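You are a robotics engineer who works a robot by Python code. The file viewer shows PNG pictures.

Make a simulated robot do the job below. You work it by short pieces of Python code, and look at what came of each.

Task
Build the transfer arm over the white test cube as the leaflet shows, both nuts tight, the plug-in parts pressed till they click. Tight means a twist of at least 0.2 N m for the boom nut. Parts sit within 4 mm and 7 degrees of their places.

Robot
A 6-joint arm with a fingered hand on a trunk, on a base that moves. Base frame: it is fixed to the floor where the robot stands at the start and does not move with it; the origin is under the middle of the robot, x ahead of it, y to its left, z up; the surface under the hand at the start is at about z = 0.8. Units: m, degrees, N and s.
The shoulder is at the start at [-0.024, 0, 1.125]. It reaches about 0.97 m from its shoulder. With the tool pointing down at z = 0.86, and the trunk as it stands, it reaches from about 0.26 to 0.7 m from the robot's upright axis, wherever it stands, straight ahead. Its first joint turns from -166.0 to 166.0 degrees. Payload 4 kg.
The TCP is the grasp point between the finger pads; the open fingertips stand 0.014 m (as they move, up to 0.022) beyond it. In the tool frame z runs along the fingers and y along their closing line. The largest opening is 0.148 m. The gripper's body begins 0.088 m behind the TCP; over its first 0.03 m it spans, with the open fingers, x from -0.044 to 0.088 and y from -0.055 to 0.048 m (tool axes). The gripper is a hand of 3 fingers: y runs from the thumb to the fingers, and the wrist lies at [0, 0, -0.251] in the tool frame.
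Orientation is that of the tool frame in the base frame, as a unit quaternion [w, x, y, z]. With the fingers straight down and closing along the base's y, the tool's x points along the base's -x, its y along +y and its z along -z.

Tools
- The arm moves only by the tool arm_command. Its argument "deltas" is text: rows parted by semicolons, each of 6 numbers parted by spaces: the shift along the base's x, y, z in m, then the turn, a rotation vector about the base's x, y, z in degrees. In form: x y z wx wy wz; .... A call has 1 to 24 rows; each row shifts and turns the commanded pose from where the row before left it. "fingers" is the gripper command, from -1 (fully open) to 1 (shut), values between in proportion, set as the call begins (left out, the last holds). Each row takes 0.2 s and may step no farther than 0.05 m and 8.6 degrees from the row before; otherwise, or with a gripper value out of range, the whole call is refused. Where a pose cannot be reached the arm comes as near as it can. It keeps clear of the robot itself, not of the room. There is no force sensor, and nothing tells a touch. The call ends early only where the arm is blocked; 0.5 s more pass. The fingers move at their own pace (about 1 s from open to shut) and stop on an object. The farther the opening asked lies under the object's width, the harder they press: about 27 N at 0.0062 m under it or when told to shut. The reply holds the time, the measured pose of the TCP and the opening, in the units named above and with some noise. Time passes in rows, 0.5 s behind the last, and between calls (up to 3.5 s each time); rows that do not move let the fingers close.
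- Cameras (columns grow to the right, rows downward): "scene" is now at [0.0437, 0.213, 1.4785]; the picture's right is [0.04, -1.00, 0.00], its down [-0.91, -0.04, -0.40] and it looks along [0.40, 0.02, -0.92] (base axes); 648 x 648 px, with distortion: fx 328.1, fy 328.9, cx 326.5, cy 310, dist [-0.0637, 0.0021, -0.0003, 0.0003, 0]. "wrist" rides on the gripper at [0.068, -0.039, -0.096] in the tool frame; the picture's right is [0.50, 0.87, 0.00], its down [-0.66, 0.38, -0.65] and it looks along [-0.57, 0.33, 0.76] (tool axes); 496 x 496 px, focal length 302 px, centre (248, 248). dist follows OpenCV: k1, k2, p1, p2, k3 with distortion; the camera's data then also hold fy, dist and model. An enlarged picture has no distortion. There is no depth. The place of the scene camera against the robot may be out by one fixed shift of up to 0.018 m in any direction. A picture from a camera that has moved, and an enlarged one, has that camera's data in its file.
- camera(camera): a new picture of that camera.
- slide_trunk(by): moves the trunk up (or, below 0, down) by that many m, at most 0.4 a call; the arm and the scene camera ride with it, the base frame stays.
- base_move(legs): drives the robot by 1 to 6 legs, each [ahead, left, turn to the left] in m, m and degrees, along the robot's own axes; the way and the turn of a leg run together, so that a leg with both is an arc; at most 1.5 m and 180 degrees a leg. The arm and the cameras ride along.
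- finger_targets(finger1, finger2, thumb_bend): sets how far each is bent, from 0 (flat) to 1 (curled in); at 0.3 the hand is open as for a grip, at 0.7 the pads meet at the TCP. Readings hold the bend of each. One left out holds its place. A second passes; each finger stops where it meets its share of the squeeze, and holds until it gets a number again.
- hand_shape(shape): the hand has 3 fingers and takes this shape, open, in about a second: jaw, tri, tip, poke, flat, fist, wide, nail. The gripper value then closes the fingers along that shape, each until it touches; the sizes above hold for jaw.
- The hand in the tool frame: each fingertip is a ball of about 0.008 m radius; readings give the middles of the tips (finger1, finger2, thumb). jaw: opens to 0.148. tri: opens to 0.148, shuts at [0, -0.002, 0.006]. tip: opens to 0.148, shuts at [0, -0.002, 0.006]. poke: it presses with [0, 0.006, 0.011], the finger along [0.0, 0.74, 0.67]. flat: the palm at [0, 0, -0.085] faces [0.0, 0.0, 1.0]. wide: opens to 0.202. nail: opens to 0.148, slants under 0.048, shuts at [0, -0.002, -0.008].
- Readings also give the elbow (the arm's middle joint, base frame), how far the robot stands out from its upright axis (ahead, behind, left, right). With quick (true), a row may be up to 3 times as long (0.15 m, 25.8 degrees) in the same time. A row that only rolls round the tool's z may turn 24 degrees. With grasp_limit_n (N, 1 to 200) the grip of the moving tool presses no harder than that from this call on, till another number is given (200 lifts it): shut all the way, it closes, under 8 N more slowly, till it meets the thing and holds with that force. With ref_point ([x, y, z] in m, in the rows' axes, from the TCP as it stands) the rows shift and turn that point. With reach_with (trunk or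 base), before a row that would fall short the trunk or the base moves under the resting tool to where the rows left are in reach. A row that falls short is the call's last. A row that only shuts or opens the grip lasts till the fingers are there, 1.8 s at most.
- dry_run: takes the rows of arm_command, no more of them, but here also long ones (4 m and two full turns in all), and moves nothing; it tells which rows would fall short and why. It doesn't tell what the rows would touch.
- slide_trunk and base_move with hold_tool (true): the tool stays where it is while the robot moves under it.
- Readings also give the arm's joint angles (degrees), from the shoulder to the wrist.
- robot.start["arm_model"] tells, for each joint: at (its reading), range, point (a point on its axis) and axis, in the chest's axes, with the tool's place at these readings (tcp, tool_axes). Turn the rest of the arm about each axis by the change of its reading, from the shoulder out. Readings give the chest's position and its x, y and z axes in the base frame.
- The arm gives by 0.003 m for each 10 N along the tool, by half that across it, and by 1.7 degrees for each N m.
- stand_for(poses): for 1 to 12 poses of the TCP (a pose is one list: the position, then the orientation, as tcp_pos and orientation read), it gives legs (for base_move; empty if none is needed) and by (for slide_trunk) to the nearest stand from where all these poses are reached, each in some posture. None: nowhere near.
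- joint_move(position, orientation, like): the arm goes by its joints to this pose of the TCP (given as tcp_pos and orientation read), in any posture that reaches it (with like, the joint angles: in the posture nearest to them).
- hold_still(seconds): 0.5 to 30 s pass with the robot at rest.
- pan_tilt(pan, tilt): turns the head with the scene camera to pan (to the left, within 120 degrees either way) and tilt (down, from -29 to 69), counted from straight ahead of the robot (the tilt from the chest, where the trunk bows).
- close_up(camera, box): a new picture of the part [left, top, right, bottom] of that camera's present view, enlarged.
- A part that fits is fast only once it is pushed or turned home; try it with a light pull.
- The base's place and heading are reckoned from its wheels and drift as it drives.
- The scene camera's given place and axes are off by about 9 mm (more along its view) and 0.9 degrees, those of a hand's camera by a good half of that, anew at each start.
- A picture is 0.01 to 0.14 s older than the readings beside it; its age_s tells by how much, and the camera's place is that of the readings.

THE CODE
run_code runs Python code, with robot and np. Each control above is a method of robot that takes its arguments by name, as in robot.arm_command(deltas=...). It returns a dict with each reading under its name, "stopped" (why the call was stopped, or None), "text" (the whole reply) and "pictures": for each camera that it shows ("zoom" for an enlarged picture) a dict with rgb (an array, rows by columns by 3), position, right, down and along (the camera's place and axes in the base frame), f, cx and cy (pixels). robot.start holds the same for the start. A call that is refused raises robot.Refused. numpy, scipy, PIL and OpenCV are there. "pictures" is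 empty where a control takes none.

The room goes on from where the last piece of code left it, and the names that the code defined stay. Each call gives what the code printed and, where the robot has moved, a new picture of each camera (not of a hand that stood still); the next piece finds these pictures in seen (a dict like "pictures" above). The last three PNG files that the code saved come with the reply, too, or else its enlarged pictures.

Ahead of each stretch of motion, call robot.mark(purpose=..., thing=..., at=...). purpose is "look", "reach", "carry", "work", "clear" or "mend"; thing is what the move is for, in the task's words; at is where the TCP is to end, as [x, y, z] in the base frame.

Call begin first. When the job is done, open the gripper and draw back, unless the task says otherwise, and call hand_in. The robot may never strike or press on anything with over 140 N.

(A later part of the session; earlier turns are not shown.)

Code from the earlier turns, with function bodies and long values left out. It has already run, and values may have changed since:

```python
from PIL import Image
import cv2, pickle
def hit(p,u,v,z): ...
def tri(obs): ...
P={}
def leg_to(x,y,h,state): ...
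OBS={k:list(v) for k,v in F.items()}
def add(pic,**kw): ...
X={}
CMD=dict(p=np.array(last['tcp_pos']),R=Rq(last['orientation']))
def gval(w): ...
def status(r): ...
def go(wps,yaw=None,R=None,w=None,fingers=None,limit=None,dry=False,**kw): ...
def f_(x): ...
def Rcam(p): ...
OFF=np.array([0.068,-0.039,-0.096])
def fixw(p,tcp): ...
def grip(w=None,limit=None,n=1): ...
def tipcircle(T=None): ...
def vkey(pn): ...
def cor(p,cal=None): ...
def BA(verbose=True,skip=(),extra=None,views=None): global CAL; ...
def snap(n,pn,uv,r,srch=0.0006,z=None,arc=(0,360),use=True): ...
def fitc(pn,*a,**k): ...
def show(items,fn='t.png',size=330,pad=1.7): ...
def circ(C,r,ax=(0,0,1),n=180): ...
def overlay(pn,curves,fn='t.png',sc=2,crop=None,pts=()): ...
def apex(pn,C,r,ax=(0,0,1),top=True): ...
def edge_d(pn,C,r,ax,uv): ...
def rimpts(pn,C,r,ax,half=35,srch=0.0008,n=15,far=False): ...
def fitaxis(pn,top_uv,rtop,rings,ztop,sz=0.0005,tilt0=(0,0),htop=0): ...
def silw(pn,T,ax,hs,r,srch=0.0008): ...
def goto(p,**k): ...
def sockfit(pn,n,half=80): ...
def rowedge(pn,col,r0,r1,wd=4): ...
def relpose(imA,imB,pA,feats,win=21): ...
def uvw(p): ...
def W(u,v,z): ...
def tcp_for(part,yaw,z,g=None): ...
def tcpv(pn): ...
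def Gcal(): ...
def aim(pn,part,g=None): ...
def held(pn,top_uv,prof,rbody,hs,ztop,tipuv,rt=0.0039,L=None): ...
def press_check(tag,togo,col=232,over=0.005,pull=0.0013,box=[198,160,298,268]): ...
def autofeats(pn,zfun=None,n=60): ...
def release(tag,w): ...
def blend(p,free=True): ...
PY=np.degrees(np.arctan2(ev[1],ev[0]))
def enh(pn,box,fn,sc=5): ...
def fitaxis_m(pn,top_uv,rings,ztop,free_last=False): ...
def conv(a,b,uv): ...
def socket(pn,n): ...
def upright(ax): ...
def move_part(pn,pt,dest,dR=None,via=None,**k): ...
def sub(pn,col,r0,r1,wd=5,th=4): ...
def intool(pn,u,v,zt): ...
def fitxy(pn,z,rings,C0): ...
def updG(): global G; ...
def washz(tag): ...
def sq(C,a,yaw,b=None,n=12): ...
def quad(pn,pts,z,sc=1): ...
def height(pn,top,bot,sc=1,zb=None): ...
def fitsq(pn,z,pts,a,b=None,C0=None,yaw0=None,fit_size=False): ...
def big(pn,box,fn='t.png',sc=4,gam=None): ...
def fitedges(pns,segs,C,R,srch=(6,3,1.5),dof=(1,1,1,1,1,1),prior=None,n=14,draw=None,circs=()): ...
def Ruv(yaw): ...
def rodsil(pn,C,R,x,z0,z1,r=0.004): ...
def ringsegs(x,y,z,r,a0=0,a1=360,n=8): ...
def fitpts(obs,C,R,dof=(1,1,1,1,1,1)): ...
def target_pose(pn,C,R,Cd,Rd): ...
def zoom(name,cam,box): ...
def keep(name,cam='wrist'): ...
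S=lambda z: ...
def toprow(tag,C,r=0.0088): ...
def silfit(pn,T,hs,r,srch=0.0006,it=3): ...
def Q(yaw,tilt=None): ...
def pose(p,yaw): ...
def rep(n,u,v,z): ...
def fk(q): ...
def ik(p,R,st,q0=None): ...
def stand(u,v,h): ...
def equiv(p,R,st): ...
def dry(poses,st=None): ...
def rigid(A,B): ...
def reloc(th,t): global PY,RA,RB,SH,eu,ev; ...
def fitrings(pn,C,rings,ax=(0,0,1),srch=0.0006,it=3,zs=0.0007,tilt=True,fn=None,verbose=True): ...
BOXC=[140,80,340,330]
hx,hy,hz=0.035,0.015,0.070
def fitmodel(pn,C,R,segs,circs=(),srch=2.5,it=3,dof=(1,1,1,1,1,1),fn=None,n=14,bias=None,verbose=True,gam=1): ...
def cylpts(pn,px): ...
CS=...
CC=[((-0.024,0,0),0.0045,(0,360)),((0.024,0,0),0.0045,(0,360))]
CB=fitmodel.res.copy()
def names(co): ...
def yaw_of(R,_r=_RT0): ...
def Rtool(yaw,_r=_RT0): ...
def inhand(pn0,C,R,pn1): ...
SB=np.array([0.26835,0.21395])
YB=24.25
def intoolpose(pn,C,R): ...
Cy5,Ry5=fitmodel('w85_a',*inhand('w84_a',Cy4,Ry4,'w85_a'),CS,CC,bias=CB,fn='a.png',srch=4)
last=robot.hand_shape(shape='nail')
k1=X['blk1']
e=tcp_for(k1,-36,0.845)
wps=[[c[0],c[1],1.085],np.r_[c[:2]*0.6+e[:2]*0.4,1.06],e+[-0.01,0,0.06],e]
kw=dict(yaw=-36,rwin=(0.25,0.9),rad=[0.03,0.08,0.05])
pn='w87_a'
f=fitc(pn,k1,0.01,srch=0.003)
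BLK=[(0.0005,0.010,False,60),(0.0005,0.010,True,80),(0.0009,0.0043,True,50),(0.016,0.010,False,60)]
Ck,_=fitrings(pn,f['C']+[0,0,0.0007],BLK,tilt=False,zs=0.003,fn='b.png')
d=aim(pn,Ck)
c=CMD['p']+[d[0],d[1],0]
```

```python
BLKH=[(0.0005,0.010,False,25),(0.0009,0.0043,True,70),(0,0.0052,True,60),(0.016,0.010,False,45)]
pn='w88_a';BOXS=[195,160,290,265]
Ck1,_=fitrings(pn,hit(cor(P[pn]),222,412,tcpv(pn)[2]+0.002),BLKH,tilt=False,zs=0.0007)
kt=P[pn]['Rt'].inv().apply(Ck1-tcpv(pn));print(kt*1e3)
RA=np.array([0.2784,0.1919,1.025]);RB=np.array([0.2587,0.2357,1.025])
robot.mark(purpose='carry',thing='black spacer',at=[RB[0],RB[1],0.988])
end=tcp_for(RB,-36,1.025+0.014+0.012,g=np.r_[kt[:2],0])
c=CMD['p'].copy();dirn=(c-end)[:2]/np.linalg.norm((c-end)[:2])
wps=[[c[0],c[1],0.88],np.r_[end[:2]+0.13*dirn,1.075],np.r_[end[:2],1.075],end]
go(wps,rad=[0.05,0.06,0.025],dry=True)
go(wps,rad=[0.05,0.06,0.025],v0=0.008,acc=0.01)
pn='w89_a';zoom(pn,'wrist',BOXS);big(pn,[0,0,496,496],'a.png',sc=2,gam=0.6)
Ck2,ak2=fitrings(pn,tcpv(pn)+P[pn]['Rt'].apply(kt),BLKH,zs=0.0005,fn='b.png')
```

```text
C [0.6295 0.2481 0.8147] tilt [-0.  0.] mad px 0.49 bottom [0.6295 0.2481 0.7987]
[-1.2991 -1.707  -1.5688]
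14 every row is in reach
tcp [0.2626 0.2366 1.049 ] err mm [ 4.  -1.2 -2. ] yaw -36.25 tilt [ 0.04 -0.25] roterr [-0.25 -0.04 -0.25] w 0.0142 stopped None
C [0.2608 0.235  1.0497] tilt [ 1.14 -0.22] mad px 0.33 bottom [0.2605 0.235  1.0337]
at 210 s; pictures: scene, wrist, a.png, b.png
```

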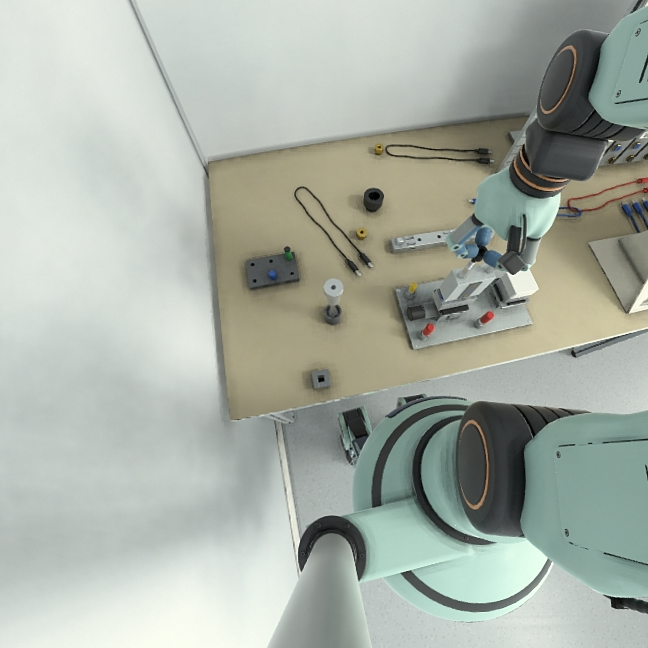

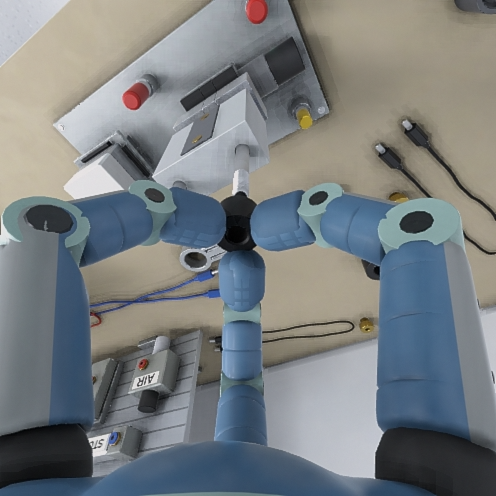

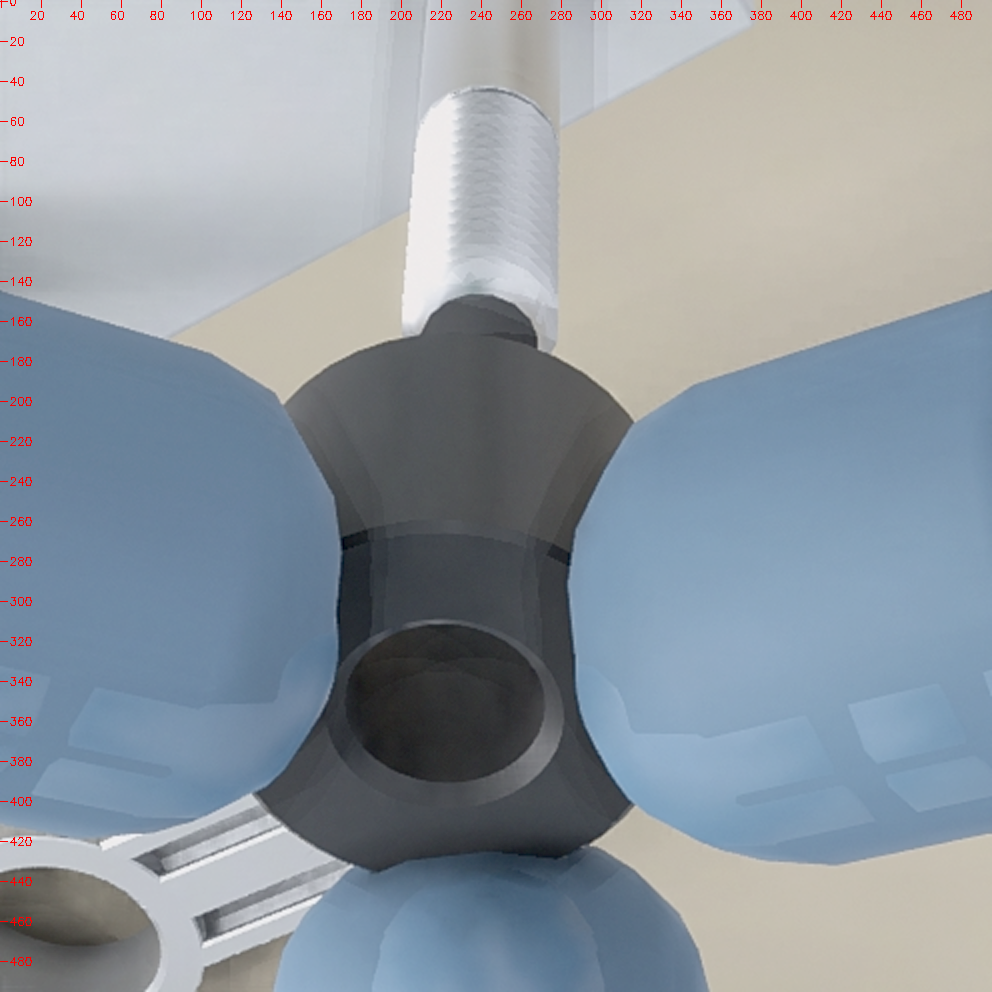

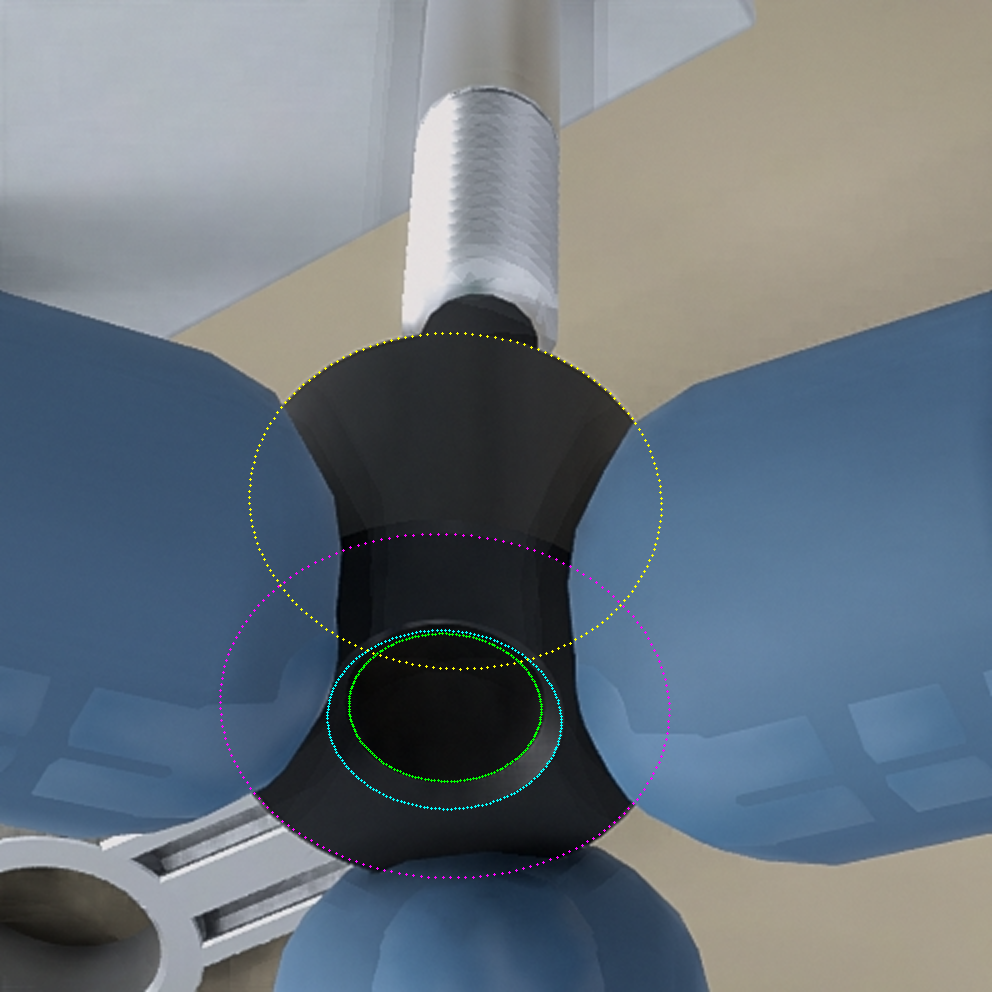

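```python
def rodfit(pn,T0,z=1.0247):
    T=np.r_[T0[:2],z]
    T,s=silfit(pn,T,[0.004,0.008,0.012,0.016],0.004)
    T2,_=fitrings(pn,T,[(0,0.0031,False,55),(0.0197,0.004,False,45)],tilt=False,zs=0.00002,srch=0.0012,it=4,fn='b.png');print('sil',T,'radius',np.median(s));return T2
T=rodfit(pn,hit(cor(P[pn]),240,174,1.0247))
BLKH=[(0.0,0.0095,False,25),(0.0009,0.0043,True,70),(0,0.0052,True,60),(0.016,0.010,False,45)]
Ck2,ak2=fitrings(pn,Ck2,BLKH,zs=0.002)
zoom('w89_b','wrist',[150,60,290,200]);big('w89_b',[0,0,496,496],'a.png',sc=2)
print(tcpv(pn),CMD['p'])
```

```text
C [0.2571 0.2363 1.0247] tilt [0. 0.] mad px 0.37 bottom [0.2571 0.2363 1.005 ]
sil [0.2572 0.2363 1.0247] radius 3.985
C [0.2592 0.2352 1.0513] tilt [-2.35  0.3 ] mad px 0.38 bottom [0.2599 0.2351 1.0353]
[0.26   0.2373 1.0502] [0.2586 0.2378 1.051 ]
at 210 s; pictures: b.png, a.png
```

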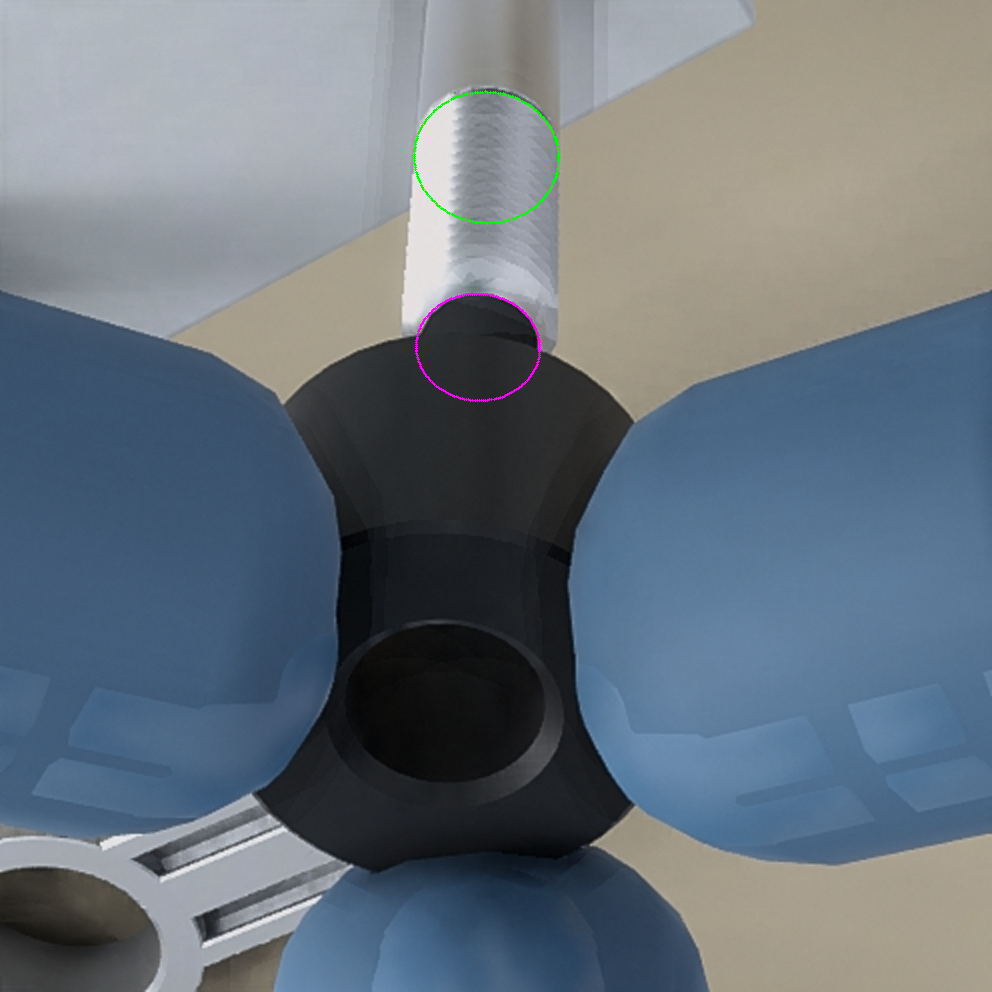

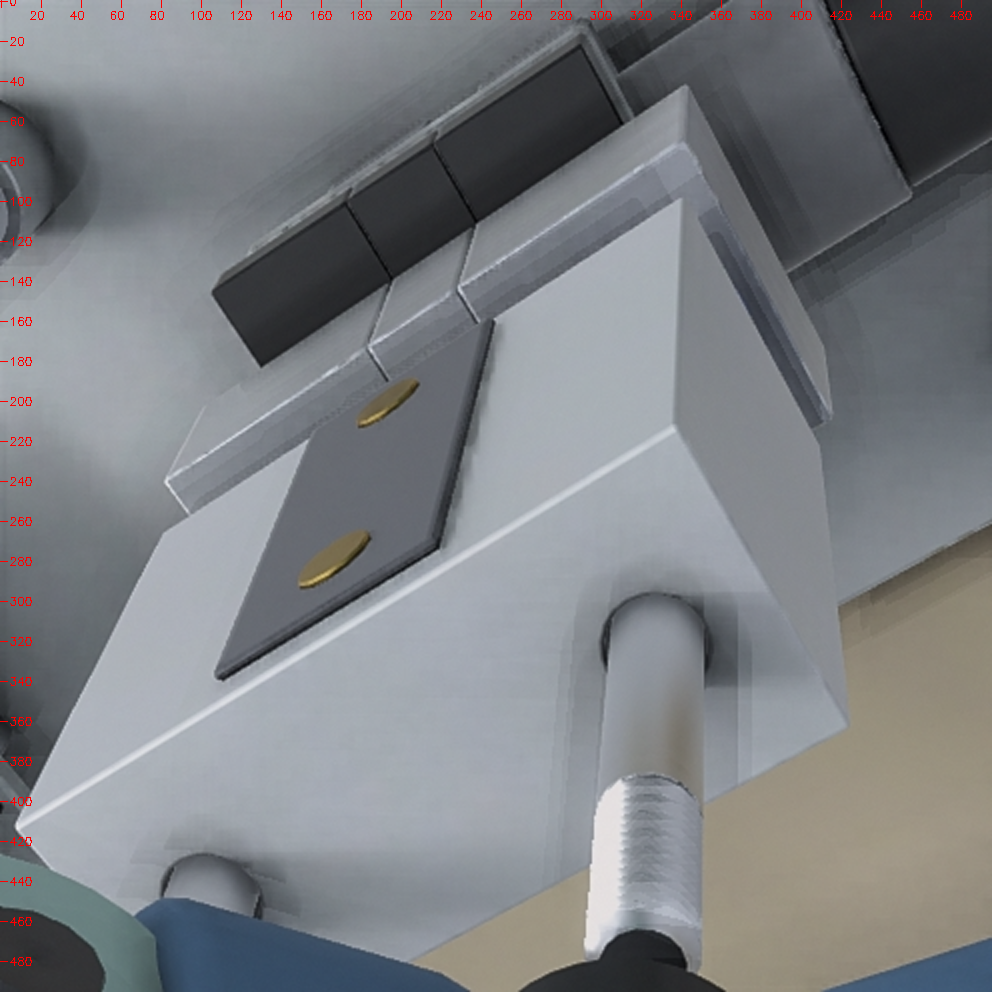

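```python
obs=[('w89_b',(hx,-hy,0),(7,413)),('w89_b',(-hx,-hy,0),(338,212.5)),('w89_b',(-hx,hy,0),(425,362)),('w89_b',(-hx,-hy,-hz),(341,98)),('w89_b',(hx,-hy,-hz),(81,267)),('w89_b',(-hx,hy,-hz),(410,221))]
c_,r_=fitpts(obs,np.r_[SB,0.973],Ruv(YB),(1,1,1,0,0,1))
S2=[((hx,-hy,0),(hx,-hy,-hz)),((-hx,hy,0),(-hx,hy,-hz)),((-hx,hy,0),(-0.025,hy,0)),((-0.012,hy,0),(0.0,hy,0)),((-hx,-hy,-hz),(-hx,hy,-hz)),((-hx,-hy,-hz),(-0.013,-hy,-hz)),((hx,-hy,-hz),(0.014,-hy,-hz))]
c_,r_=fitmodel('w89_b',c_,r_,S2,dof=(1,1,1,0,0,1),fn='a.png')
print('rod B by body',c_+r_.apply([-0.024,0,0.0517]))
print(P[pn]['read'],P[pn]['rawpos']-P[pn]['Rt'].apply(OFF),P['w89_b']['rawpos']-P['w89_b']['Rt'].apply(OFF),tcpv('w89_b'))
zoom('s18_a','scene',[445,215,525,295]);big('s18_a',[0,0,648,648],'c.png',sc=1)
```

```text
C [0.2676 0.2143 0.9719] uv [-1.9638 -0.8838] yaw 24.56 tilt [0. 0.] res px [ 0.6  0.1 -0.9 -1.4  0.2  0.8  0.1 -1.2  0.4 -0.1 -0.3  2.4]
w89_b C [0.2675 0.2143 0.9718] uv [-1.97 -0.94] yaw 24.37 tilt [0. 0.] res [0.3, 0.3, -1.0, 0.3, 0.3, 0.2, -0.2]
rod B by body [0.2576 0.2362 1.0235]
[0.2626 0.2366 1.049 ] [0.2613 0.2363 1.0489] [0.2613 0.2363 1.0489] [0.26   0.2373 1.0502]
at 210 s; pictures: a.png, c.png
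```

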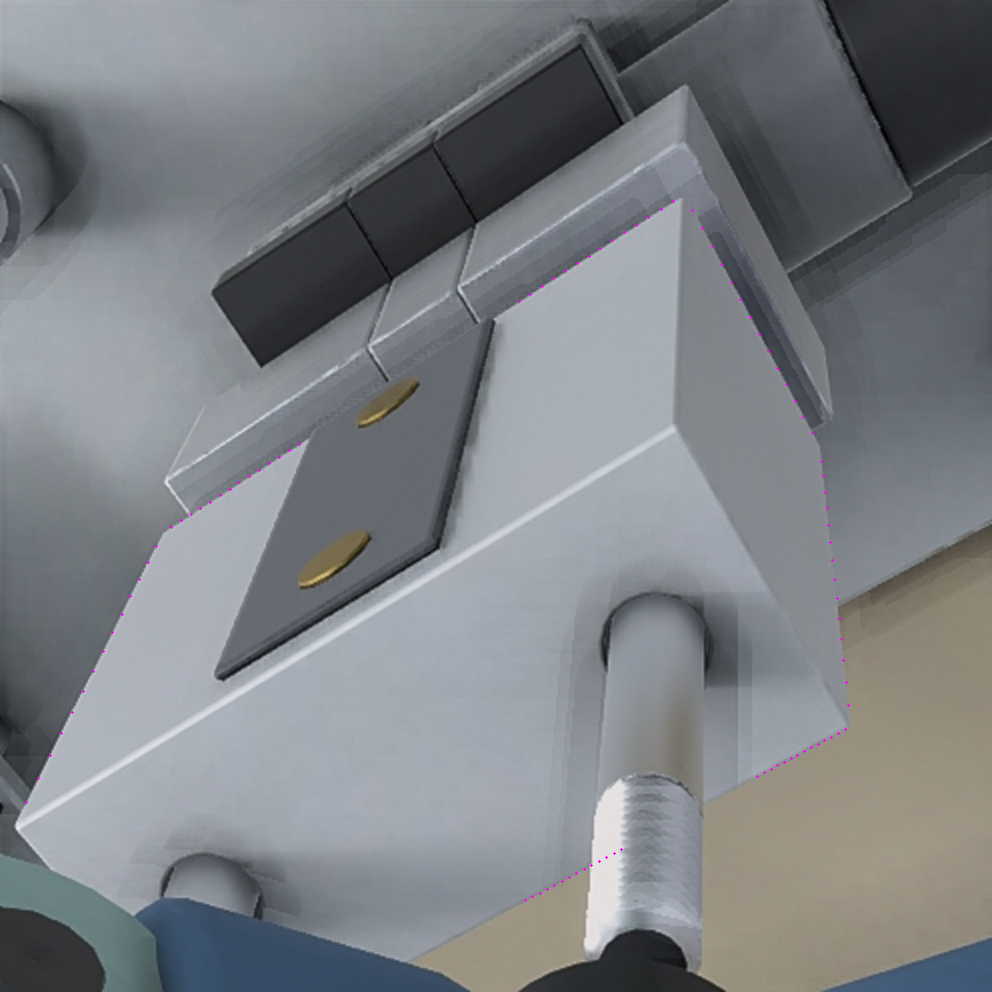

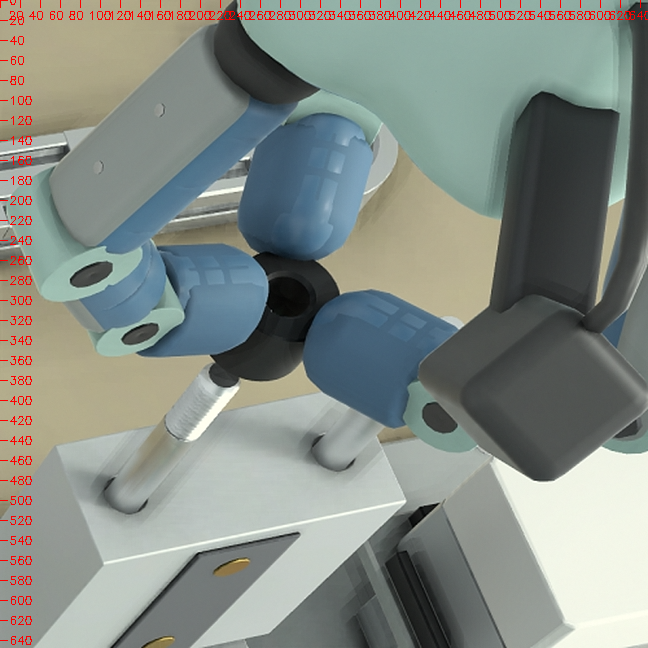

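```python
c=CMD['p']+[-0.0024,0.0011,0]
go([c-[0,0,0.005],c-[0,0,0.017]],vmax=0.005,v0=0.005,v1=0.003,rad=0.003)
pn='w90_a';zoom(pn,'wrist',BOXS);big(pn,[0,0,496,496],'a.png',sc=2,gam=0.55)
```

```text
tcp [0.2585 0.2373 1.0323] err mm [ 2.3 -1.6 -1.7] yaw -36.11 tilt [-0.07 -0.22] roterr [-0.22  0.07 -0.11] w 0.0142 stopped None
at 211 s; pictures: scene, wrist, a.png
```

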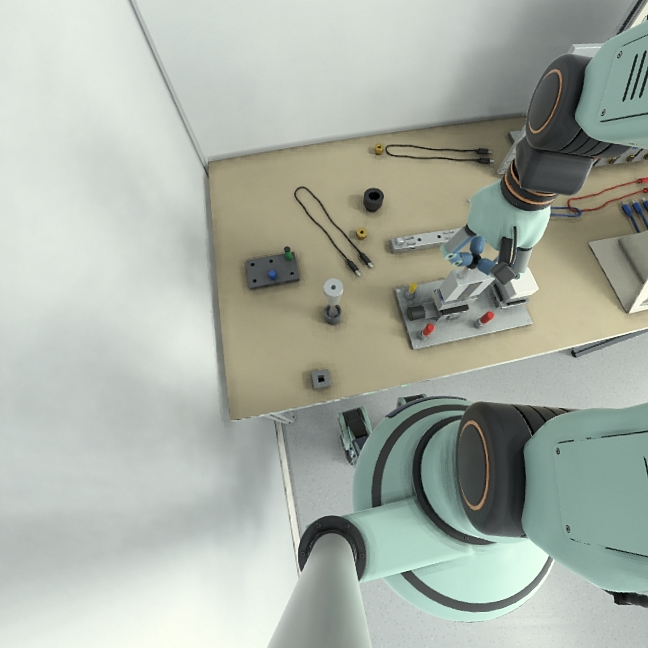

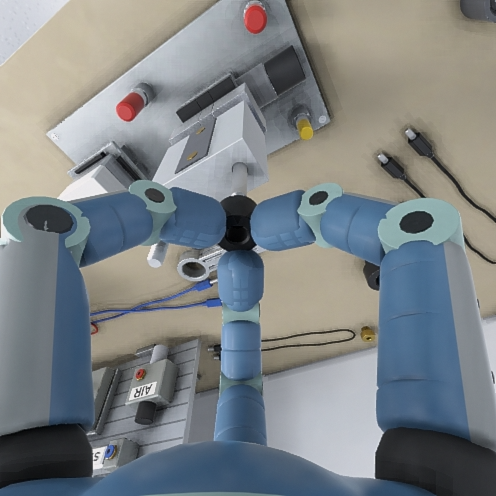

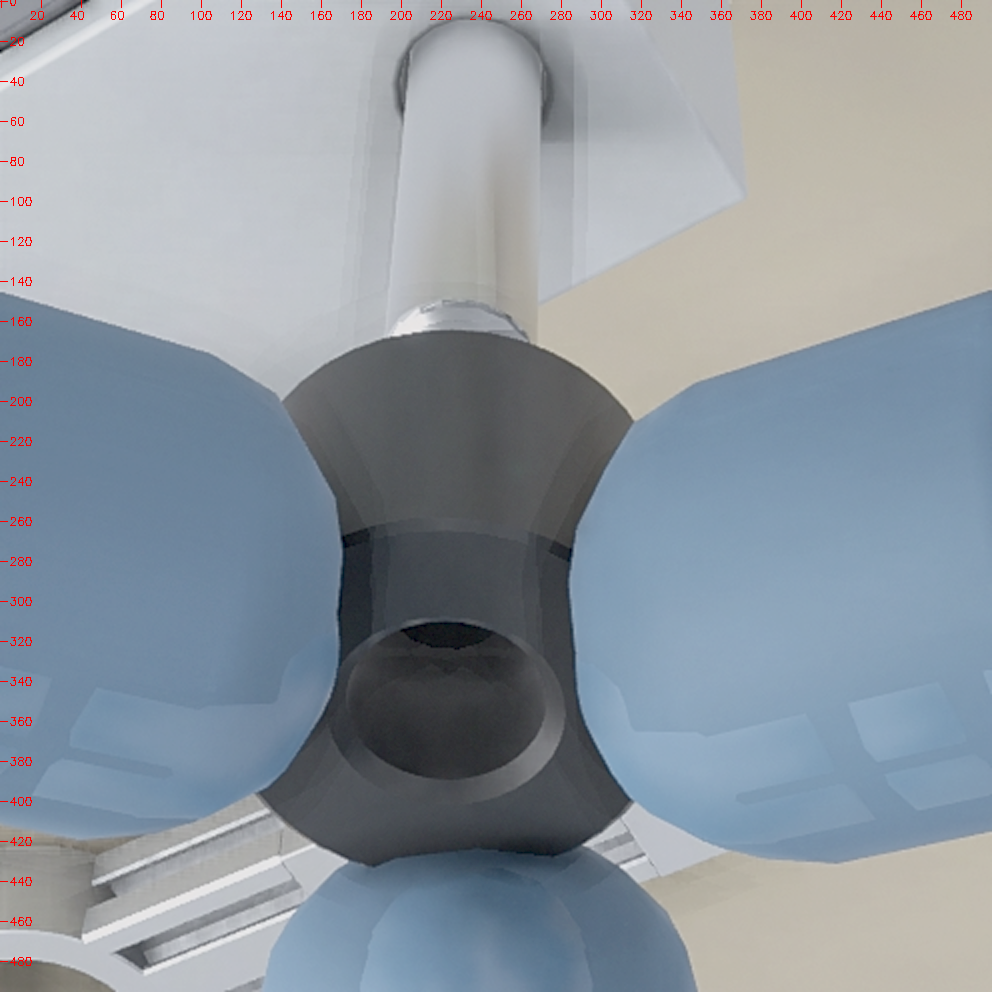

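```python
c=CMD['p'].copy()
go([c-[0,0,0.0435]],v0=0.005,acc=0.005,vmax=0.014,v1=0.004)
robot.mark(purpose='clear',thing='black spacer',at=[c[0],c[1],1.07])
grip(0.033)
zoom('w91_a','wrist',[150,140,320,330]);big('w91_a',[0,0,496,496],'a.png',sc=2,gam=0.7)
print([(a,u,v) for a,u,v in OBS['blk2']],X['blk2'],uvw(X['blk2']))
```

```text
tcp [0.2594 0.2385 0.9868] err mm [ 3.2 -0.4 -3.7] yaw -36.11 tilt [-0.07 -0.22] roterr [-0.22  0.07 -0.11] w 0.0139 stopped None
tcp [0.2589 0.2386 0.9869] err mm [ 2.7 -0.3 -3.6] yaw -36.11 tilt [-0.07 -0.22] roterr [-0.22  0.07 -0.11] w 0.0322 stopped None
tips [[0.0209, 0.0119, -0.0082], [-0.021, 0.0116, -0.0081], [0.0003, -0.0253, -0.0078]] bend [0.66, 0.66, 0.54]
[('w33_b', 246, 300), ('s0_l', 201, 151), ('s1_l1', 67, 176)] [ 0.7772 -0.3731  0.8155] [0.7397 0.2329 0.8155]
at 214 s; pictures: scene, wrist, a.png
```

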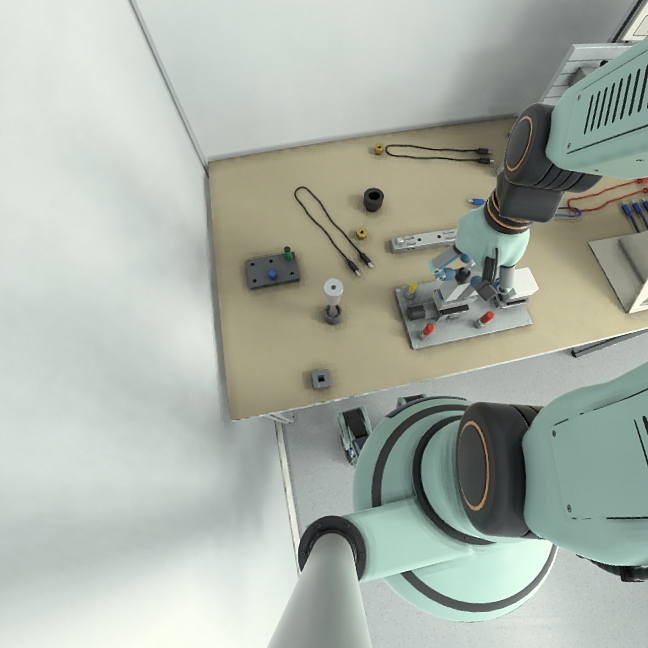

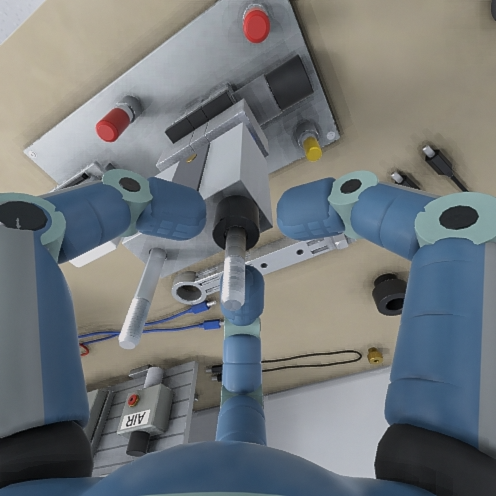

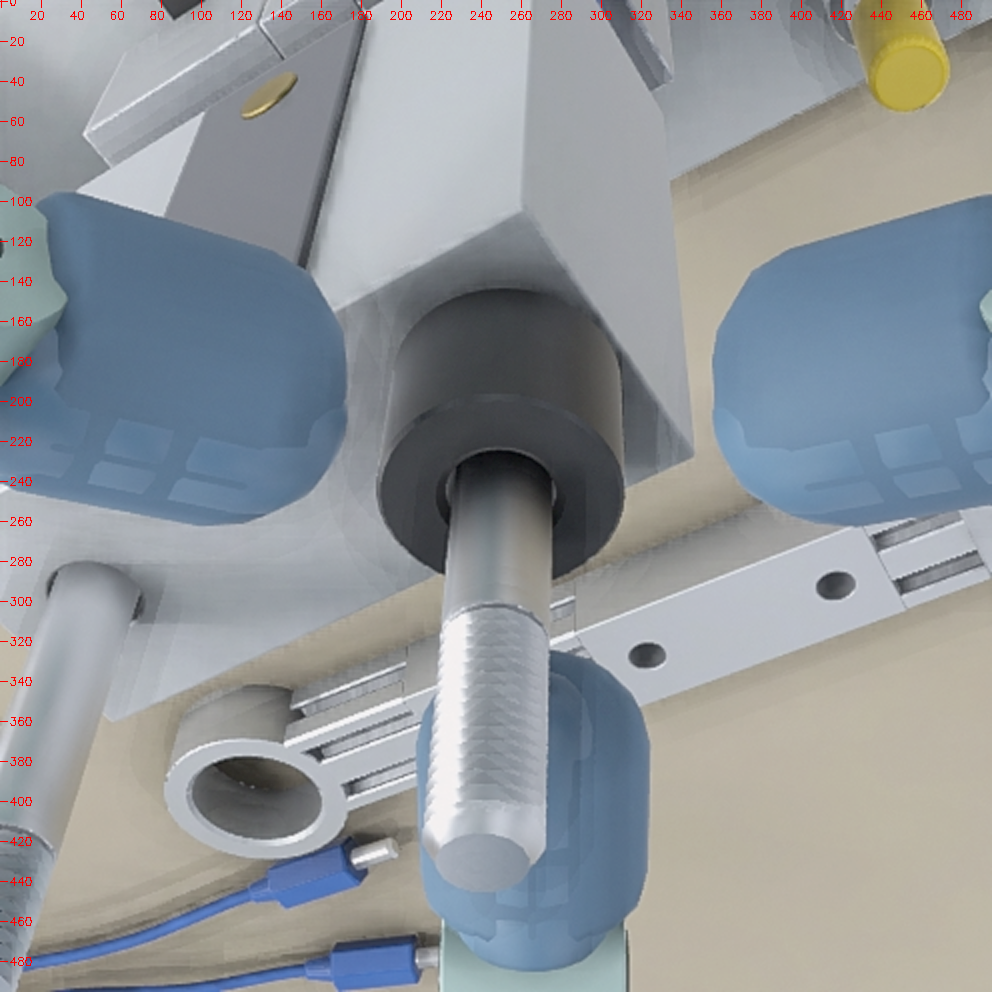

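```python
Image.fromarray(np.hstack([P['s0']['rgb'],P['s1']['rgb']])).save('a.png')
Image.fromarray(np.hstack([P['s0_l']['rgb'],cv2.resize(P['w33_b']['rgb'],(648,648))])).save('b.png')
zoom('s19_a','scene',[528,260,648,380]);Image.fromarray(np.hstack([P['s19_a']['rgb'],P['s1_l1']['rgb']])).save('c.png')
```

```text
at 214 s; pictures: a.png, b.png, c.png
```

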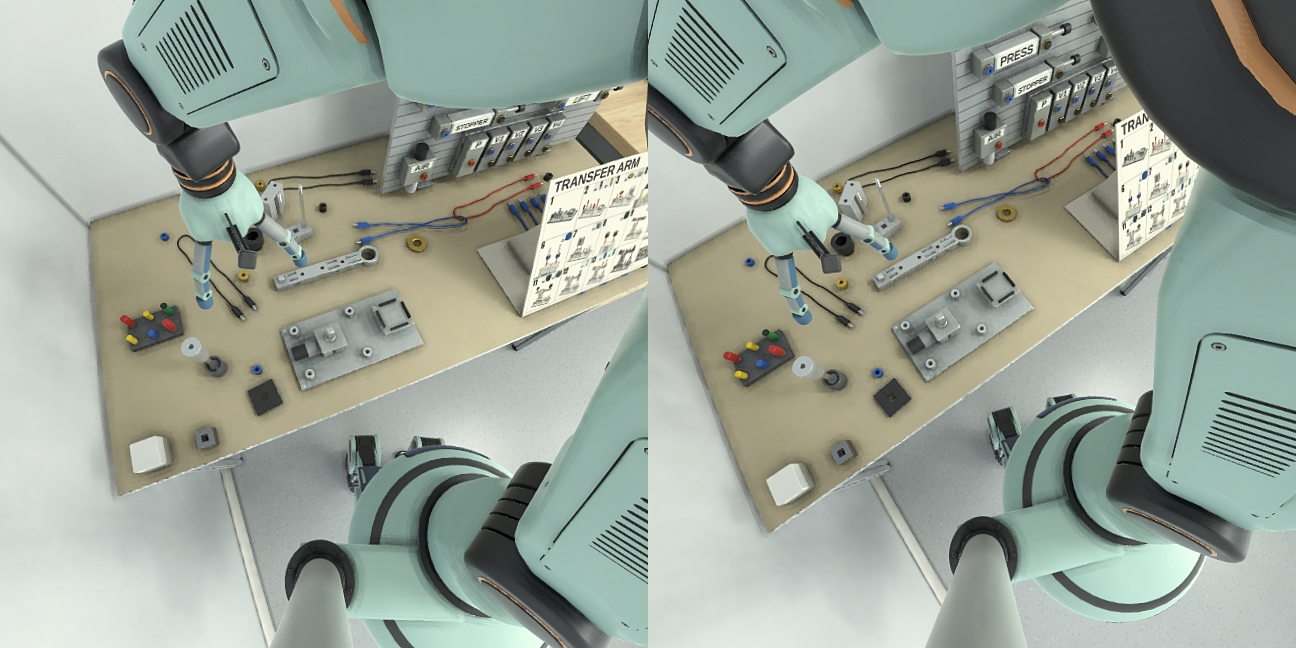

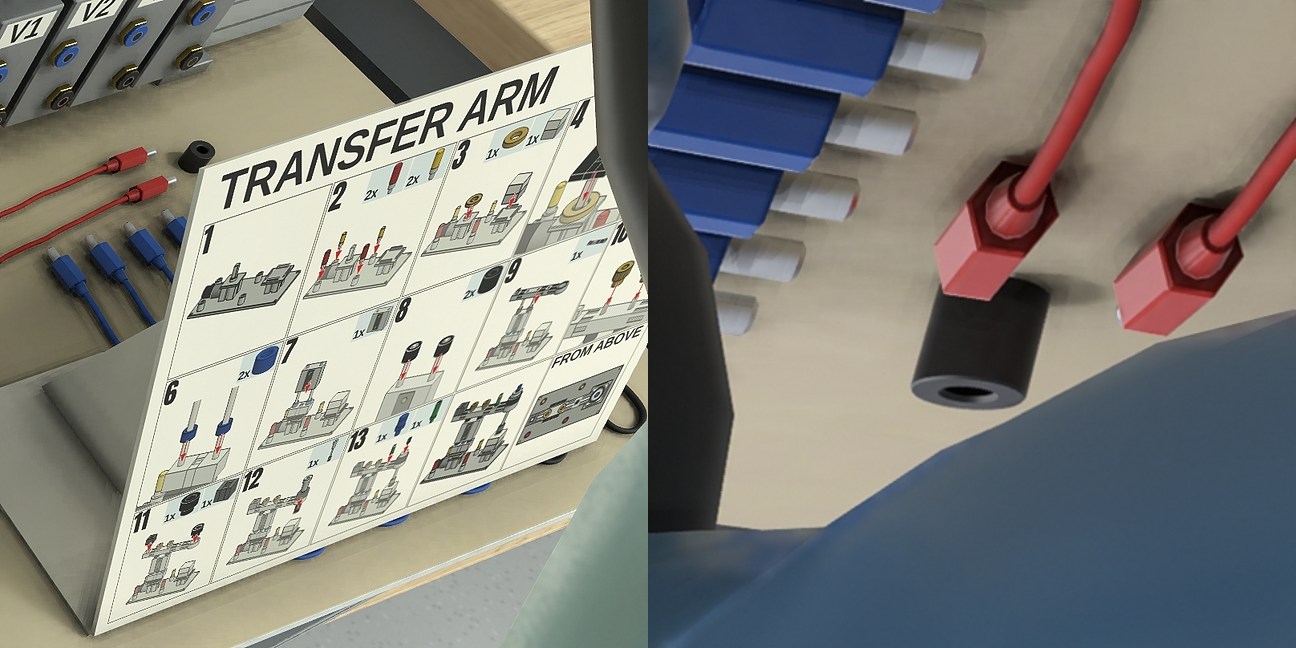

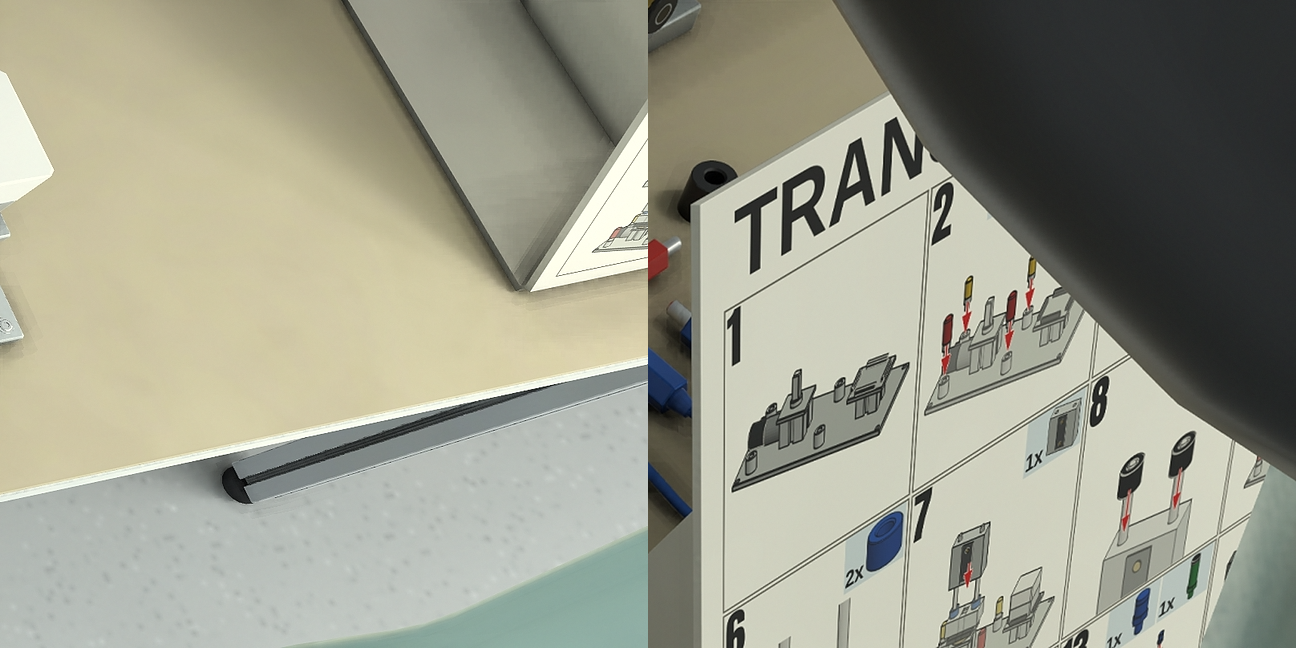

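```python
def U(p): return np.round(uvw(p),3)
print('leg foot',U(hit(cor(P['s19_a']),238,487,0)))
print('leaflet top left',U(tri([(cor(P['s0_l']),203,167),(cor(P['s1_l1']),46,204)])[0]),'bottom left',U(hit(cor(P['s0_l']),95,636,0.7985)),'bottom right',U(hit(cor(P['s0_l']),600,440,0.7985)))
p=cor(P['s0_l'])
for n,q,z in[('red1 tip',(156,151),0.805),('red2 tip',(176,179),0.805),('red1 back',(108,165),0.805),('blue plug',(165,213),0.805),('blk2',(201,151),0.8145),('panel foot',(310,15),0.7985),('bench right',(400,103),0.7985)]: print(n,U(hit(p,*q,z)))
p=cor(P['s0'])
for n,q,z in[('panel foot L',(383,194),0.7985),('panel foot R',(574,138),0.7985),('leaf base back',(477,249),0.80)]: print(n,U(hit(p,*q,z)))
for n,a,b in[('V3 port',(538,151),(1107-648,91)),('P port',(470,165),(1041-648,122)),('air port',(424,176),(997-648,146))]:
    t_,r_=tri([(cor(P['s0']),*a),(cor(P['s1']),*b)]);print(n,U(t_),r_)
print([k for k in P if k.startswith('s') and '_' not in k], [k for k in P if k.startswith('w33')])
Image.fromarray(np.hstack([P['w85']['rgb'],P['w86']['rgb']])).save('a.png')
```

```text
leg foot [ 0.903 -0.09   0.   ]
leaflet top left [0.41  0.052 1.072] bottom left [ 0.425 -0.094  0.799] bottom right [ 0.851 -0.093  0.798]
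red1 tip [0.717 0.251 0.805]
red2 tip [0.714 0.22  0.805]
red1 back [0.672 0.253 0.805]
blue plug [0.684 0.193 0.805]
blk2 [0.739 0.232 0.814]
panel foot [0.949 0.343 0.798]
bench right [0.949 0.228 0.798]
panel foot L [0.281 0.34  0.798]
panel foot R [0.942 0.348 0.798]
leaf base back [0.423 0.099 0.8  ]
V3 port [ 0.244 -0.008  1.225] [0.0075 0.0075]
P port [0.38  0.195 0.992] [0.0032 0.0032]
air port [0.287 0.215 0.97 ] [0.0014 0.0014]
['s0', 's1', 's2', 's3', 's4', 's11', 's12', 's13'] ['w33', 'w33_a', 'w33_b']
at 214 s; pictures: a.png
```

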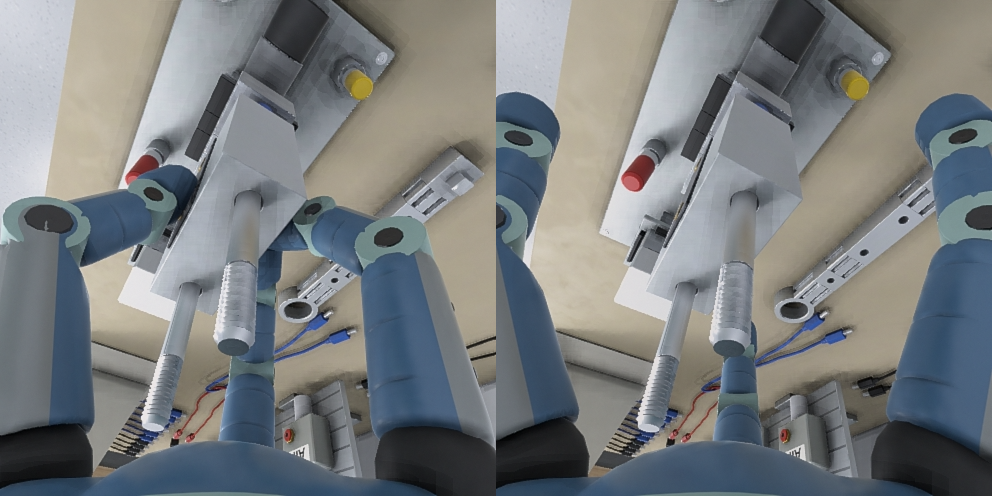

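```python
def WW(u,v,z): return W(u,v,z)
tasks={'blk':[(WW(0.024,0,1.075),24),(WW(0.024,0,0.987),24)],
'boom':[(WW(0,0.12,1.07),-66),(WW(0,0.17,0.825),-66),(WW(0,0.17,1.07),-66),(WW(0,0,1.07),-66),(WW(0,0,1.0),-66)],
'nutB':[(WW(-0.024,0,1.08),0),(WW(-0.024,0,1.02),0)],
'cw':[(WW(-0.2,0,1.07),24),(WW(-0.287,-0.093,0.95),24),(WW(-0.287,-0.093,0.818),24),(WW(-0.287,-0.093,0.95),24),(WW(-0.2,-0.02,1.08),24),(WW(-0.072,0,1.08),24),(WW(-0.072,0,1.03),24)],
'suc':[(WW(-0.235,0.035,1.05),24),(WW(-0.235,0.035,0.94),24),(WW(-0.235,0.035,1.02),24),(WW(-0.1,0.16,1.1),24),(WW(0.138,0.14,1.2),24),(WW(0.138,0,1.2),24),(WW(0.138,0,1.04),24)],
'plug':[(WW(-0.2,0.1,1.08),24),(WW(-0.347,0.148,0.83),24),(WW(-0.2,0.13,1.1),24),(WW(0.138,0,1.13),24),(WW(0.074,0,1.04),24)]}
import re
for u,v,h in [(-0.10,-0.245,24),(-0.05,-0.245,24),(0.0,-0.245,24),(-0.05,-0.245,36),(0,-0.245,36),(0.05,-0.245,36),(0.05,-0.25,48),(0.0,-0.25,48)]:
    st=stand(u,v,h);out=[]
    for k,ps in tasks.items():
        t_=dry([(WW(-0.05,0.08,1.08),0)]+ps,st)
        if not t_.startswith('every'): out.append(k+': '+re.sub(r'would fall short: |; another.*|; with reach.*','',t_)[:110])
    print(u,v,h,out,'nutFar dist %.3f'%np.linalg.norm(X['nutFar'][:2]-st[:2]))
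```

```text
-0.1 -0.245 24 ['cw: row 3, 4, 5 (row 3: joint 3 at its end (1 is at the shoulder); short by 0.041 m and 0.0 degrees'] nutFar dist 0.720
-0.05 -0.245 24 ["cw: row 3, 4, 5 (row 3: the arm would meet the robot's body; short by 0.03 m and 0.0 degrees"] nutFar dist 0.716
0.0 -0.245 24 ["cw: row 3, 4, 5, 6 (row 3: the arm would meet the robot's body; short by 0.076 m and 0.0 degrees"] nutFar dist 0.716
-0.05 -0.245 36 ["cw: row 4, 5 (row 4: the arm would meet the robot's body; short by 0.132 m and 0.0 degrees", "suc: row 7, 8 (row 7: the arm would meet the robot's body; short by 0.015 m and 0.0 degrees", "plug: row 5 (row 5: the arm would meet the robot's body; short by 0.042 m and 0.0 degrees"] nutFar dist 0.716
0 -0.245 36 ["cw: row 3, 4, 5, 6 (row 3: the arm would meet the robot's body; short by 0.045 m and 0.0 degrees", "suc: row 7, 8 (row 7: the arm would meet the robot's body; short by 0.037 m and 0.0 degrees", "plug: row 5, 6 (row 5: the arm would meet the robot's body; short by 0.035 m and 0.0 degrees"] nutFar dist 0.716
0.05 -0.245 36 ["cw: row 3, 4, 5, 6 (row 3: the arm would meet the robot's body; short by 0.093 m and 0.0 degrees", "suc: row 7, 8 (row 7: the arm would meet the robot's body; short by 0.015 m and 0.0 degrees"] nutFar dist 0.719
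0.05 -0.25 48 ["suc: row 7, 8 (row 7: the arm would meet the robot's body; short by 0.055 m and 0.0 degrees", "plug: row 5, 6 (row 5: the arm would meet the robot's body; short by 0.047 m and 0.0 degrees"] nutFar dist 0.724
0.0 -0.25 48 ["suc: row 7, 8 (row 7: the arm would meet the robot's body; short by 0.039 m and 0.0 degrees", "plug: row 5, 6 (row 5: the arm would meet the robot's body; short by 0.08 m and 0.0 degrees"] nutFar dist 0.721
at 214 s; pictures: scene, wrist
```

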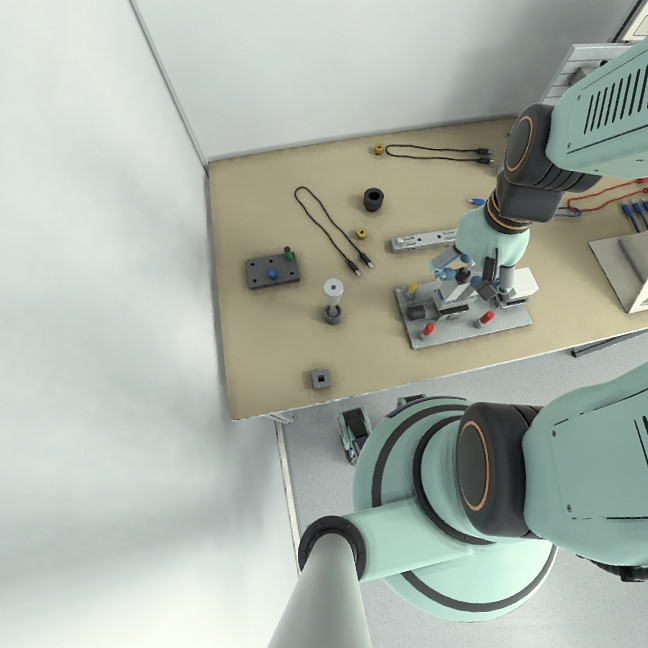

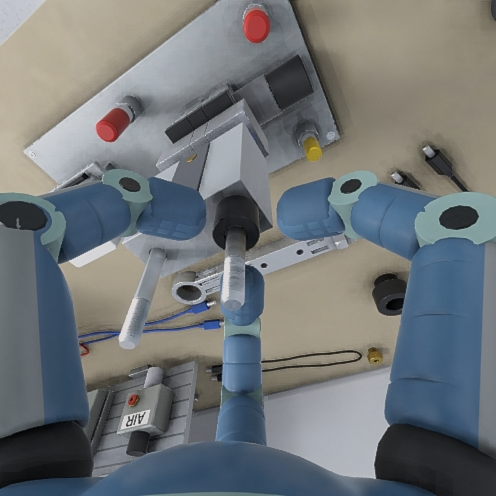

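```python
c=CMD['p'].copy();e=W(0.07,0.11,1.16)
robot.mark(purpose='reach',thing='black spacer',at=[X['blk2'][0],X['blk2'][1],0.815])
wps=[[c[0],c[1],1.10],e];kw=dict(yaw=-45,rad=0.045,rwin=(0.4,1))
go(wps,dry=True,**kw)
st3=stand(0.54,-0.295,PY);print(st3,leg_to(*st3,last['robot x, y, heading']))
print(ik(W(0.739,0.232,0.815),Rtool(-45),st3))
print(dry([(e,-45)]+[(equiv(p_,Rtool(-45),st3)[0],-45) for p_ in[W(0.739,0.2,1.14),W(0.739,0.232,0.815)]]))
go(wps,**kw)
keep('w92');keep('s20','scene')
```

```text
9 every row is in reach
[ 0.2135 -0.3999 23.4535] [-0.05064520285598573, -0.6470661368995397, -0.4464761389714127]
(array([ 19.9,  48.9,   0. ,  83.2,   3.9,  40.8, -44.1]), 0.0, array([ 0.522, -0.379,  1.302]))
every row is in reach
tcp [0.4008 0.191  1.1568] err mm [ 2.8 -1.4 -3.2] yaw -44.92 tilt [0.15 0.06] roterr [ 0.06 -0.15  0.08] w 0.0324 stopped None
at 216 s; pictures: scene, wrist
```

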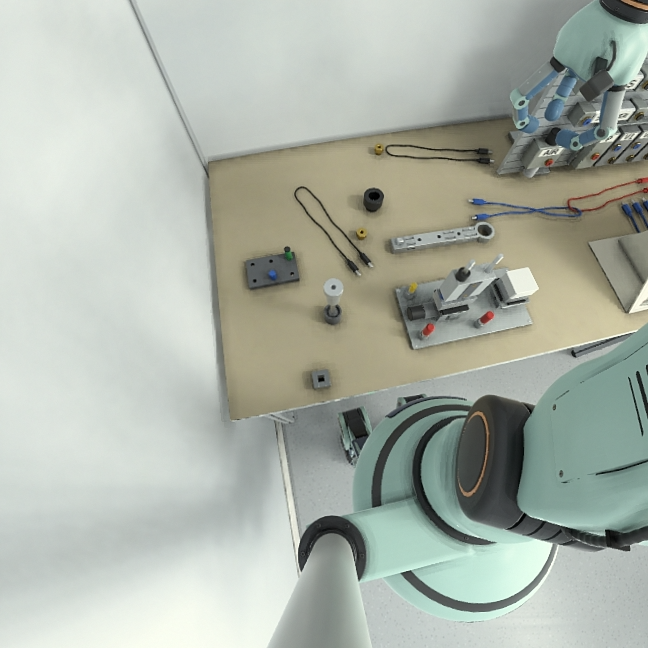

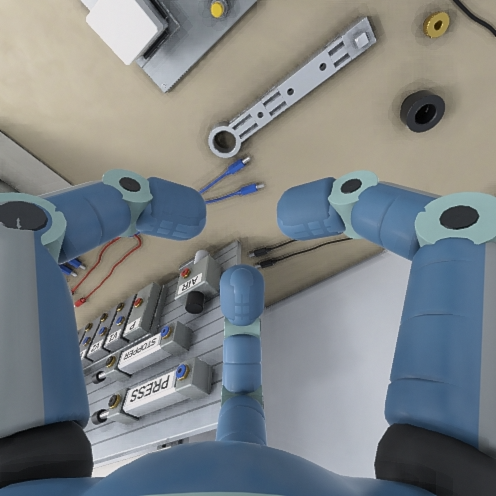

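```python
def rect(u0,u1,v0,v1,z): 
    t=np.linspace(0,1,50);return np.array([W(u0+(u1-u0)*a,v,z) for a in t for v in(v0,v1)]+[W(u,v0+(v1-v0)*a,z) for a in t for u in(u0,u1)])
ims=[]
for pn in('s0','s20','s13','w86'):
    p=cor(P[pn]);cs=[r_[((r_-p['position'])@p['along'])>0.1] for r_ in(rect(0.2,0.81,-0.58,-0.1,0),rect(0.2,0.72,-0.5,-0.2,0.8))]
    ims.append(cv2.resize(overlay(pn,[c_ for c_ in cs if len(c_)],None,sc=1),(648,648)))
Image.fromarray(np.vstack([np.hstack(ims[:2]),np.hstack(ims[2:])])).save('a.png')
zoom('w92_a','wrist',[195,5,395,165]);big('w92_a',[0,0,496,496],'b.png',sc=2)
zoom('w92_b','wrist',[60,230,280,450]);big('w92_b',[0,0,496,496],'c.png',sc=2)
```

```text
at 216 s; pictures: a.png, b.png, c.png
```

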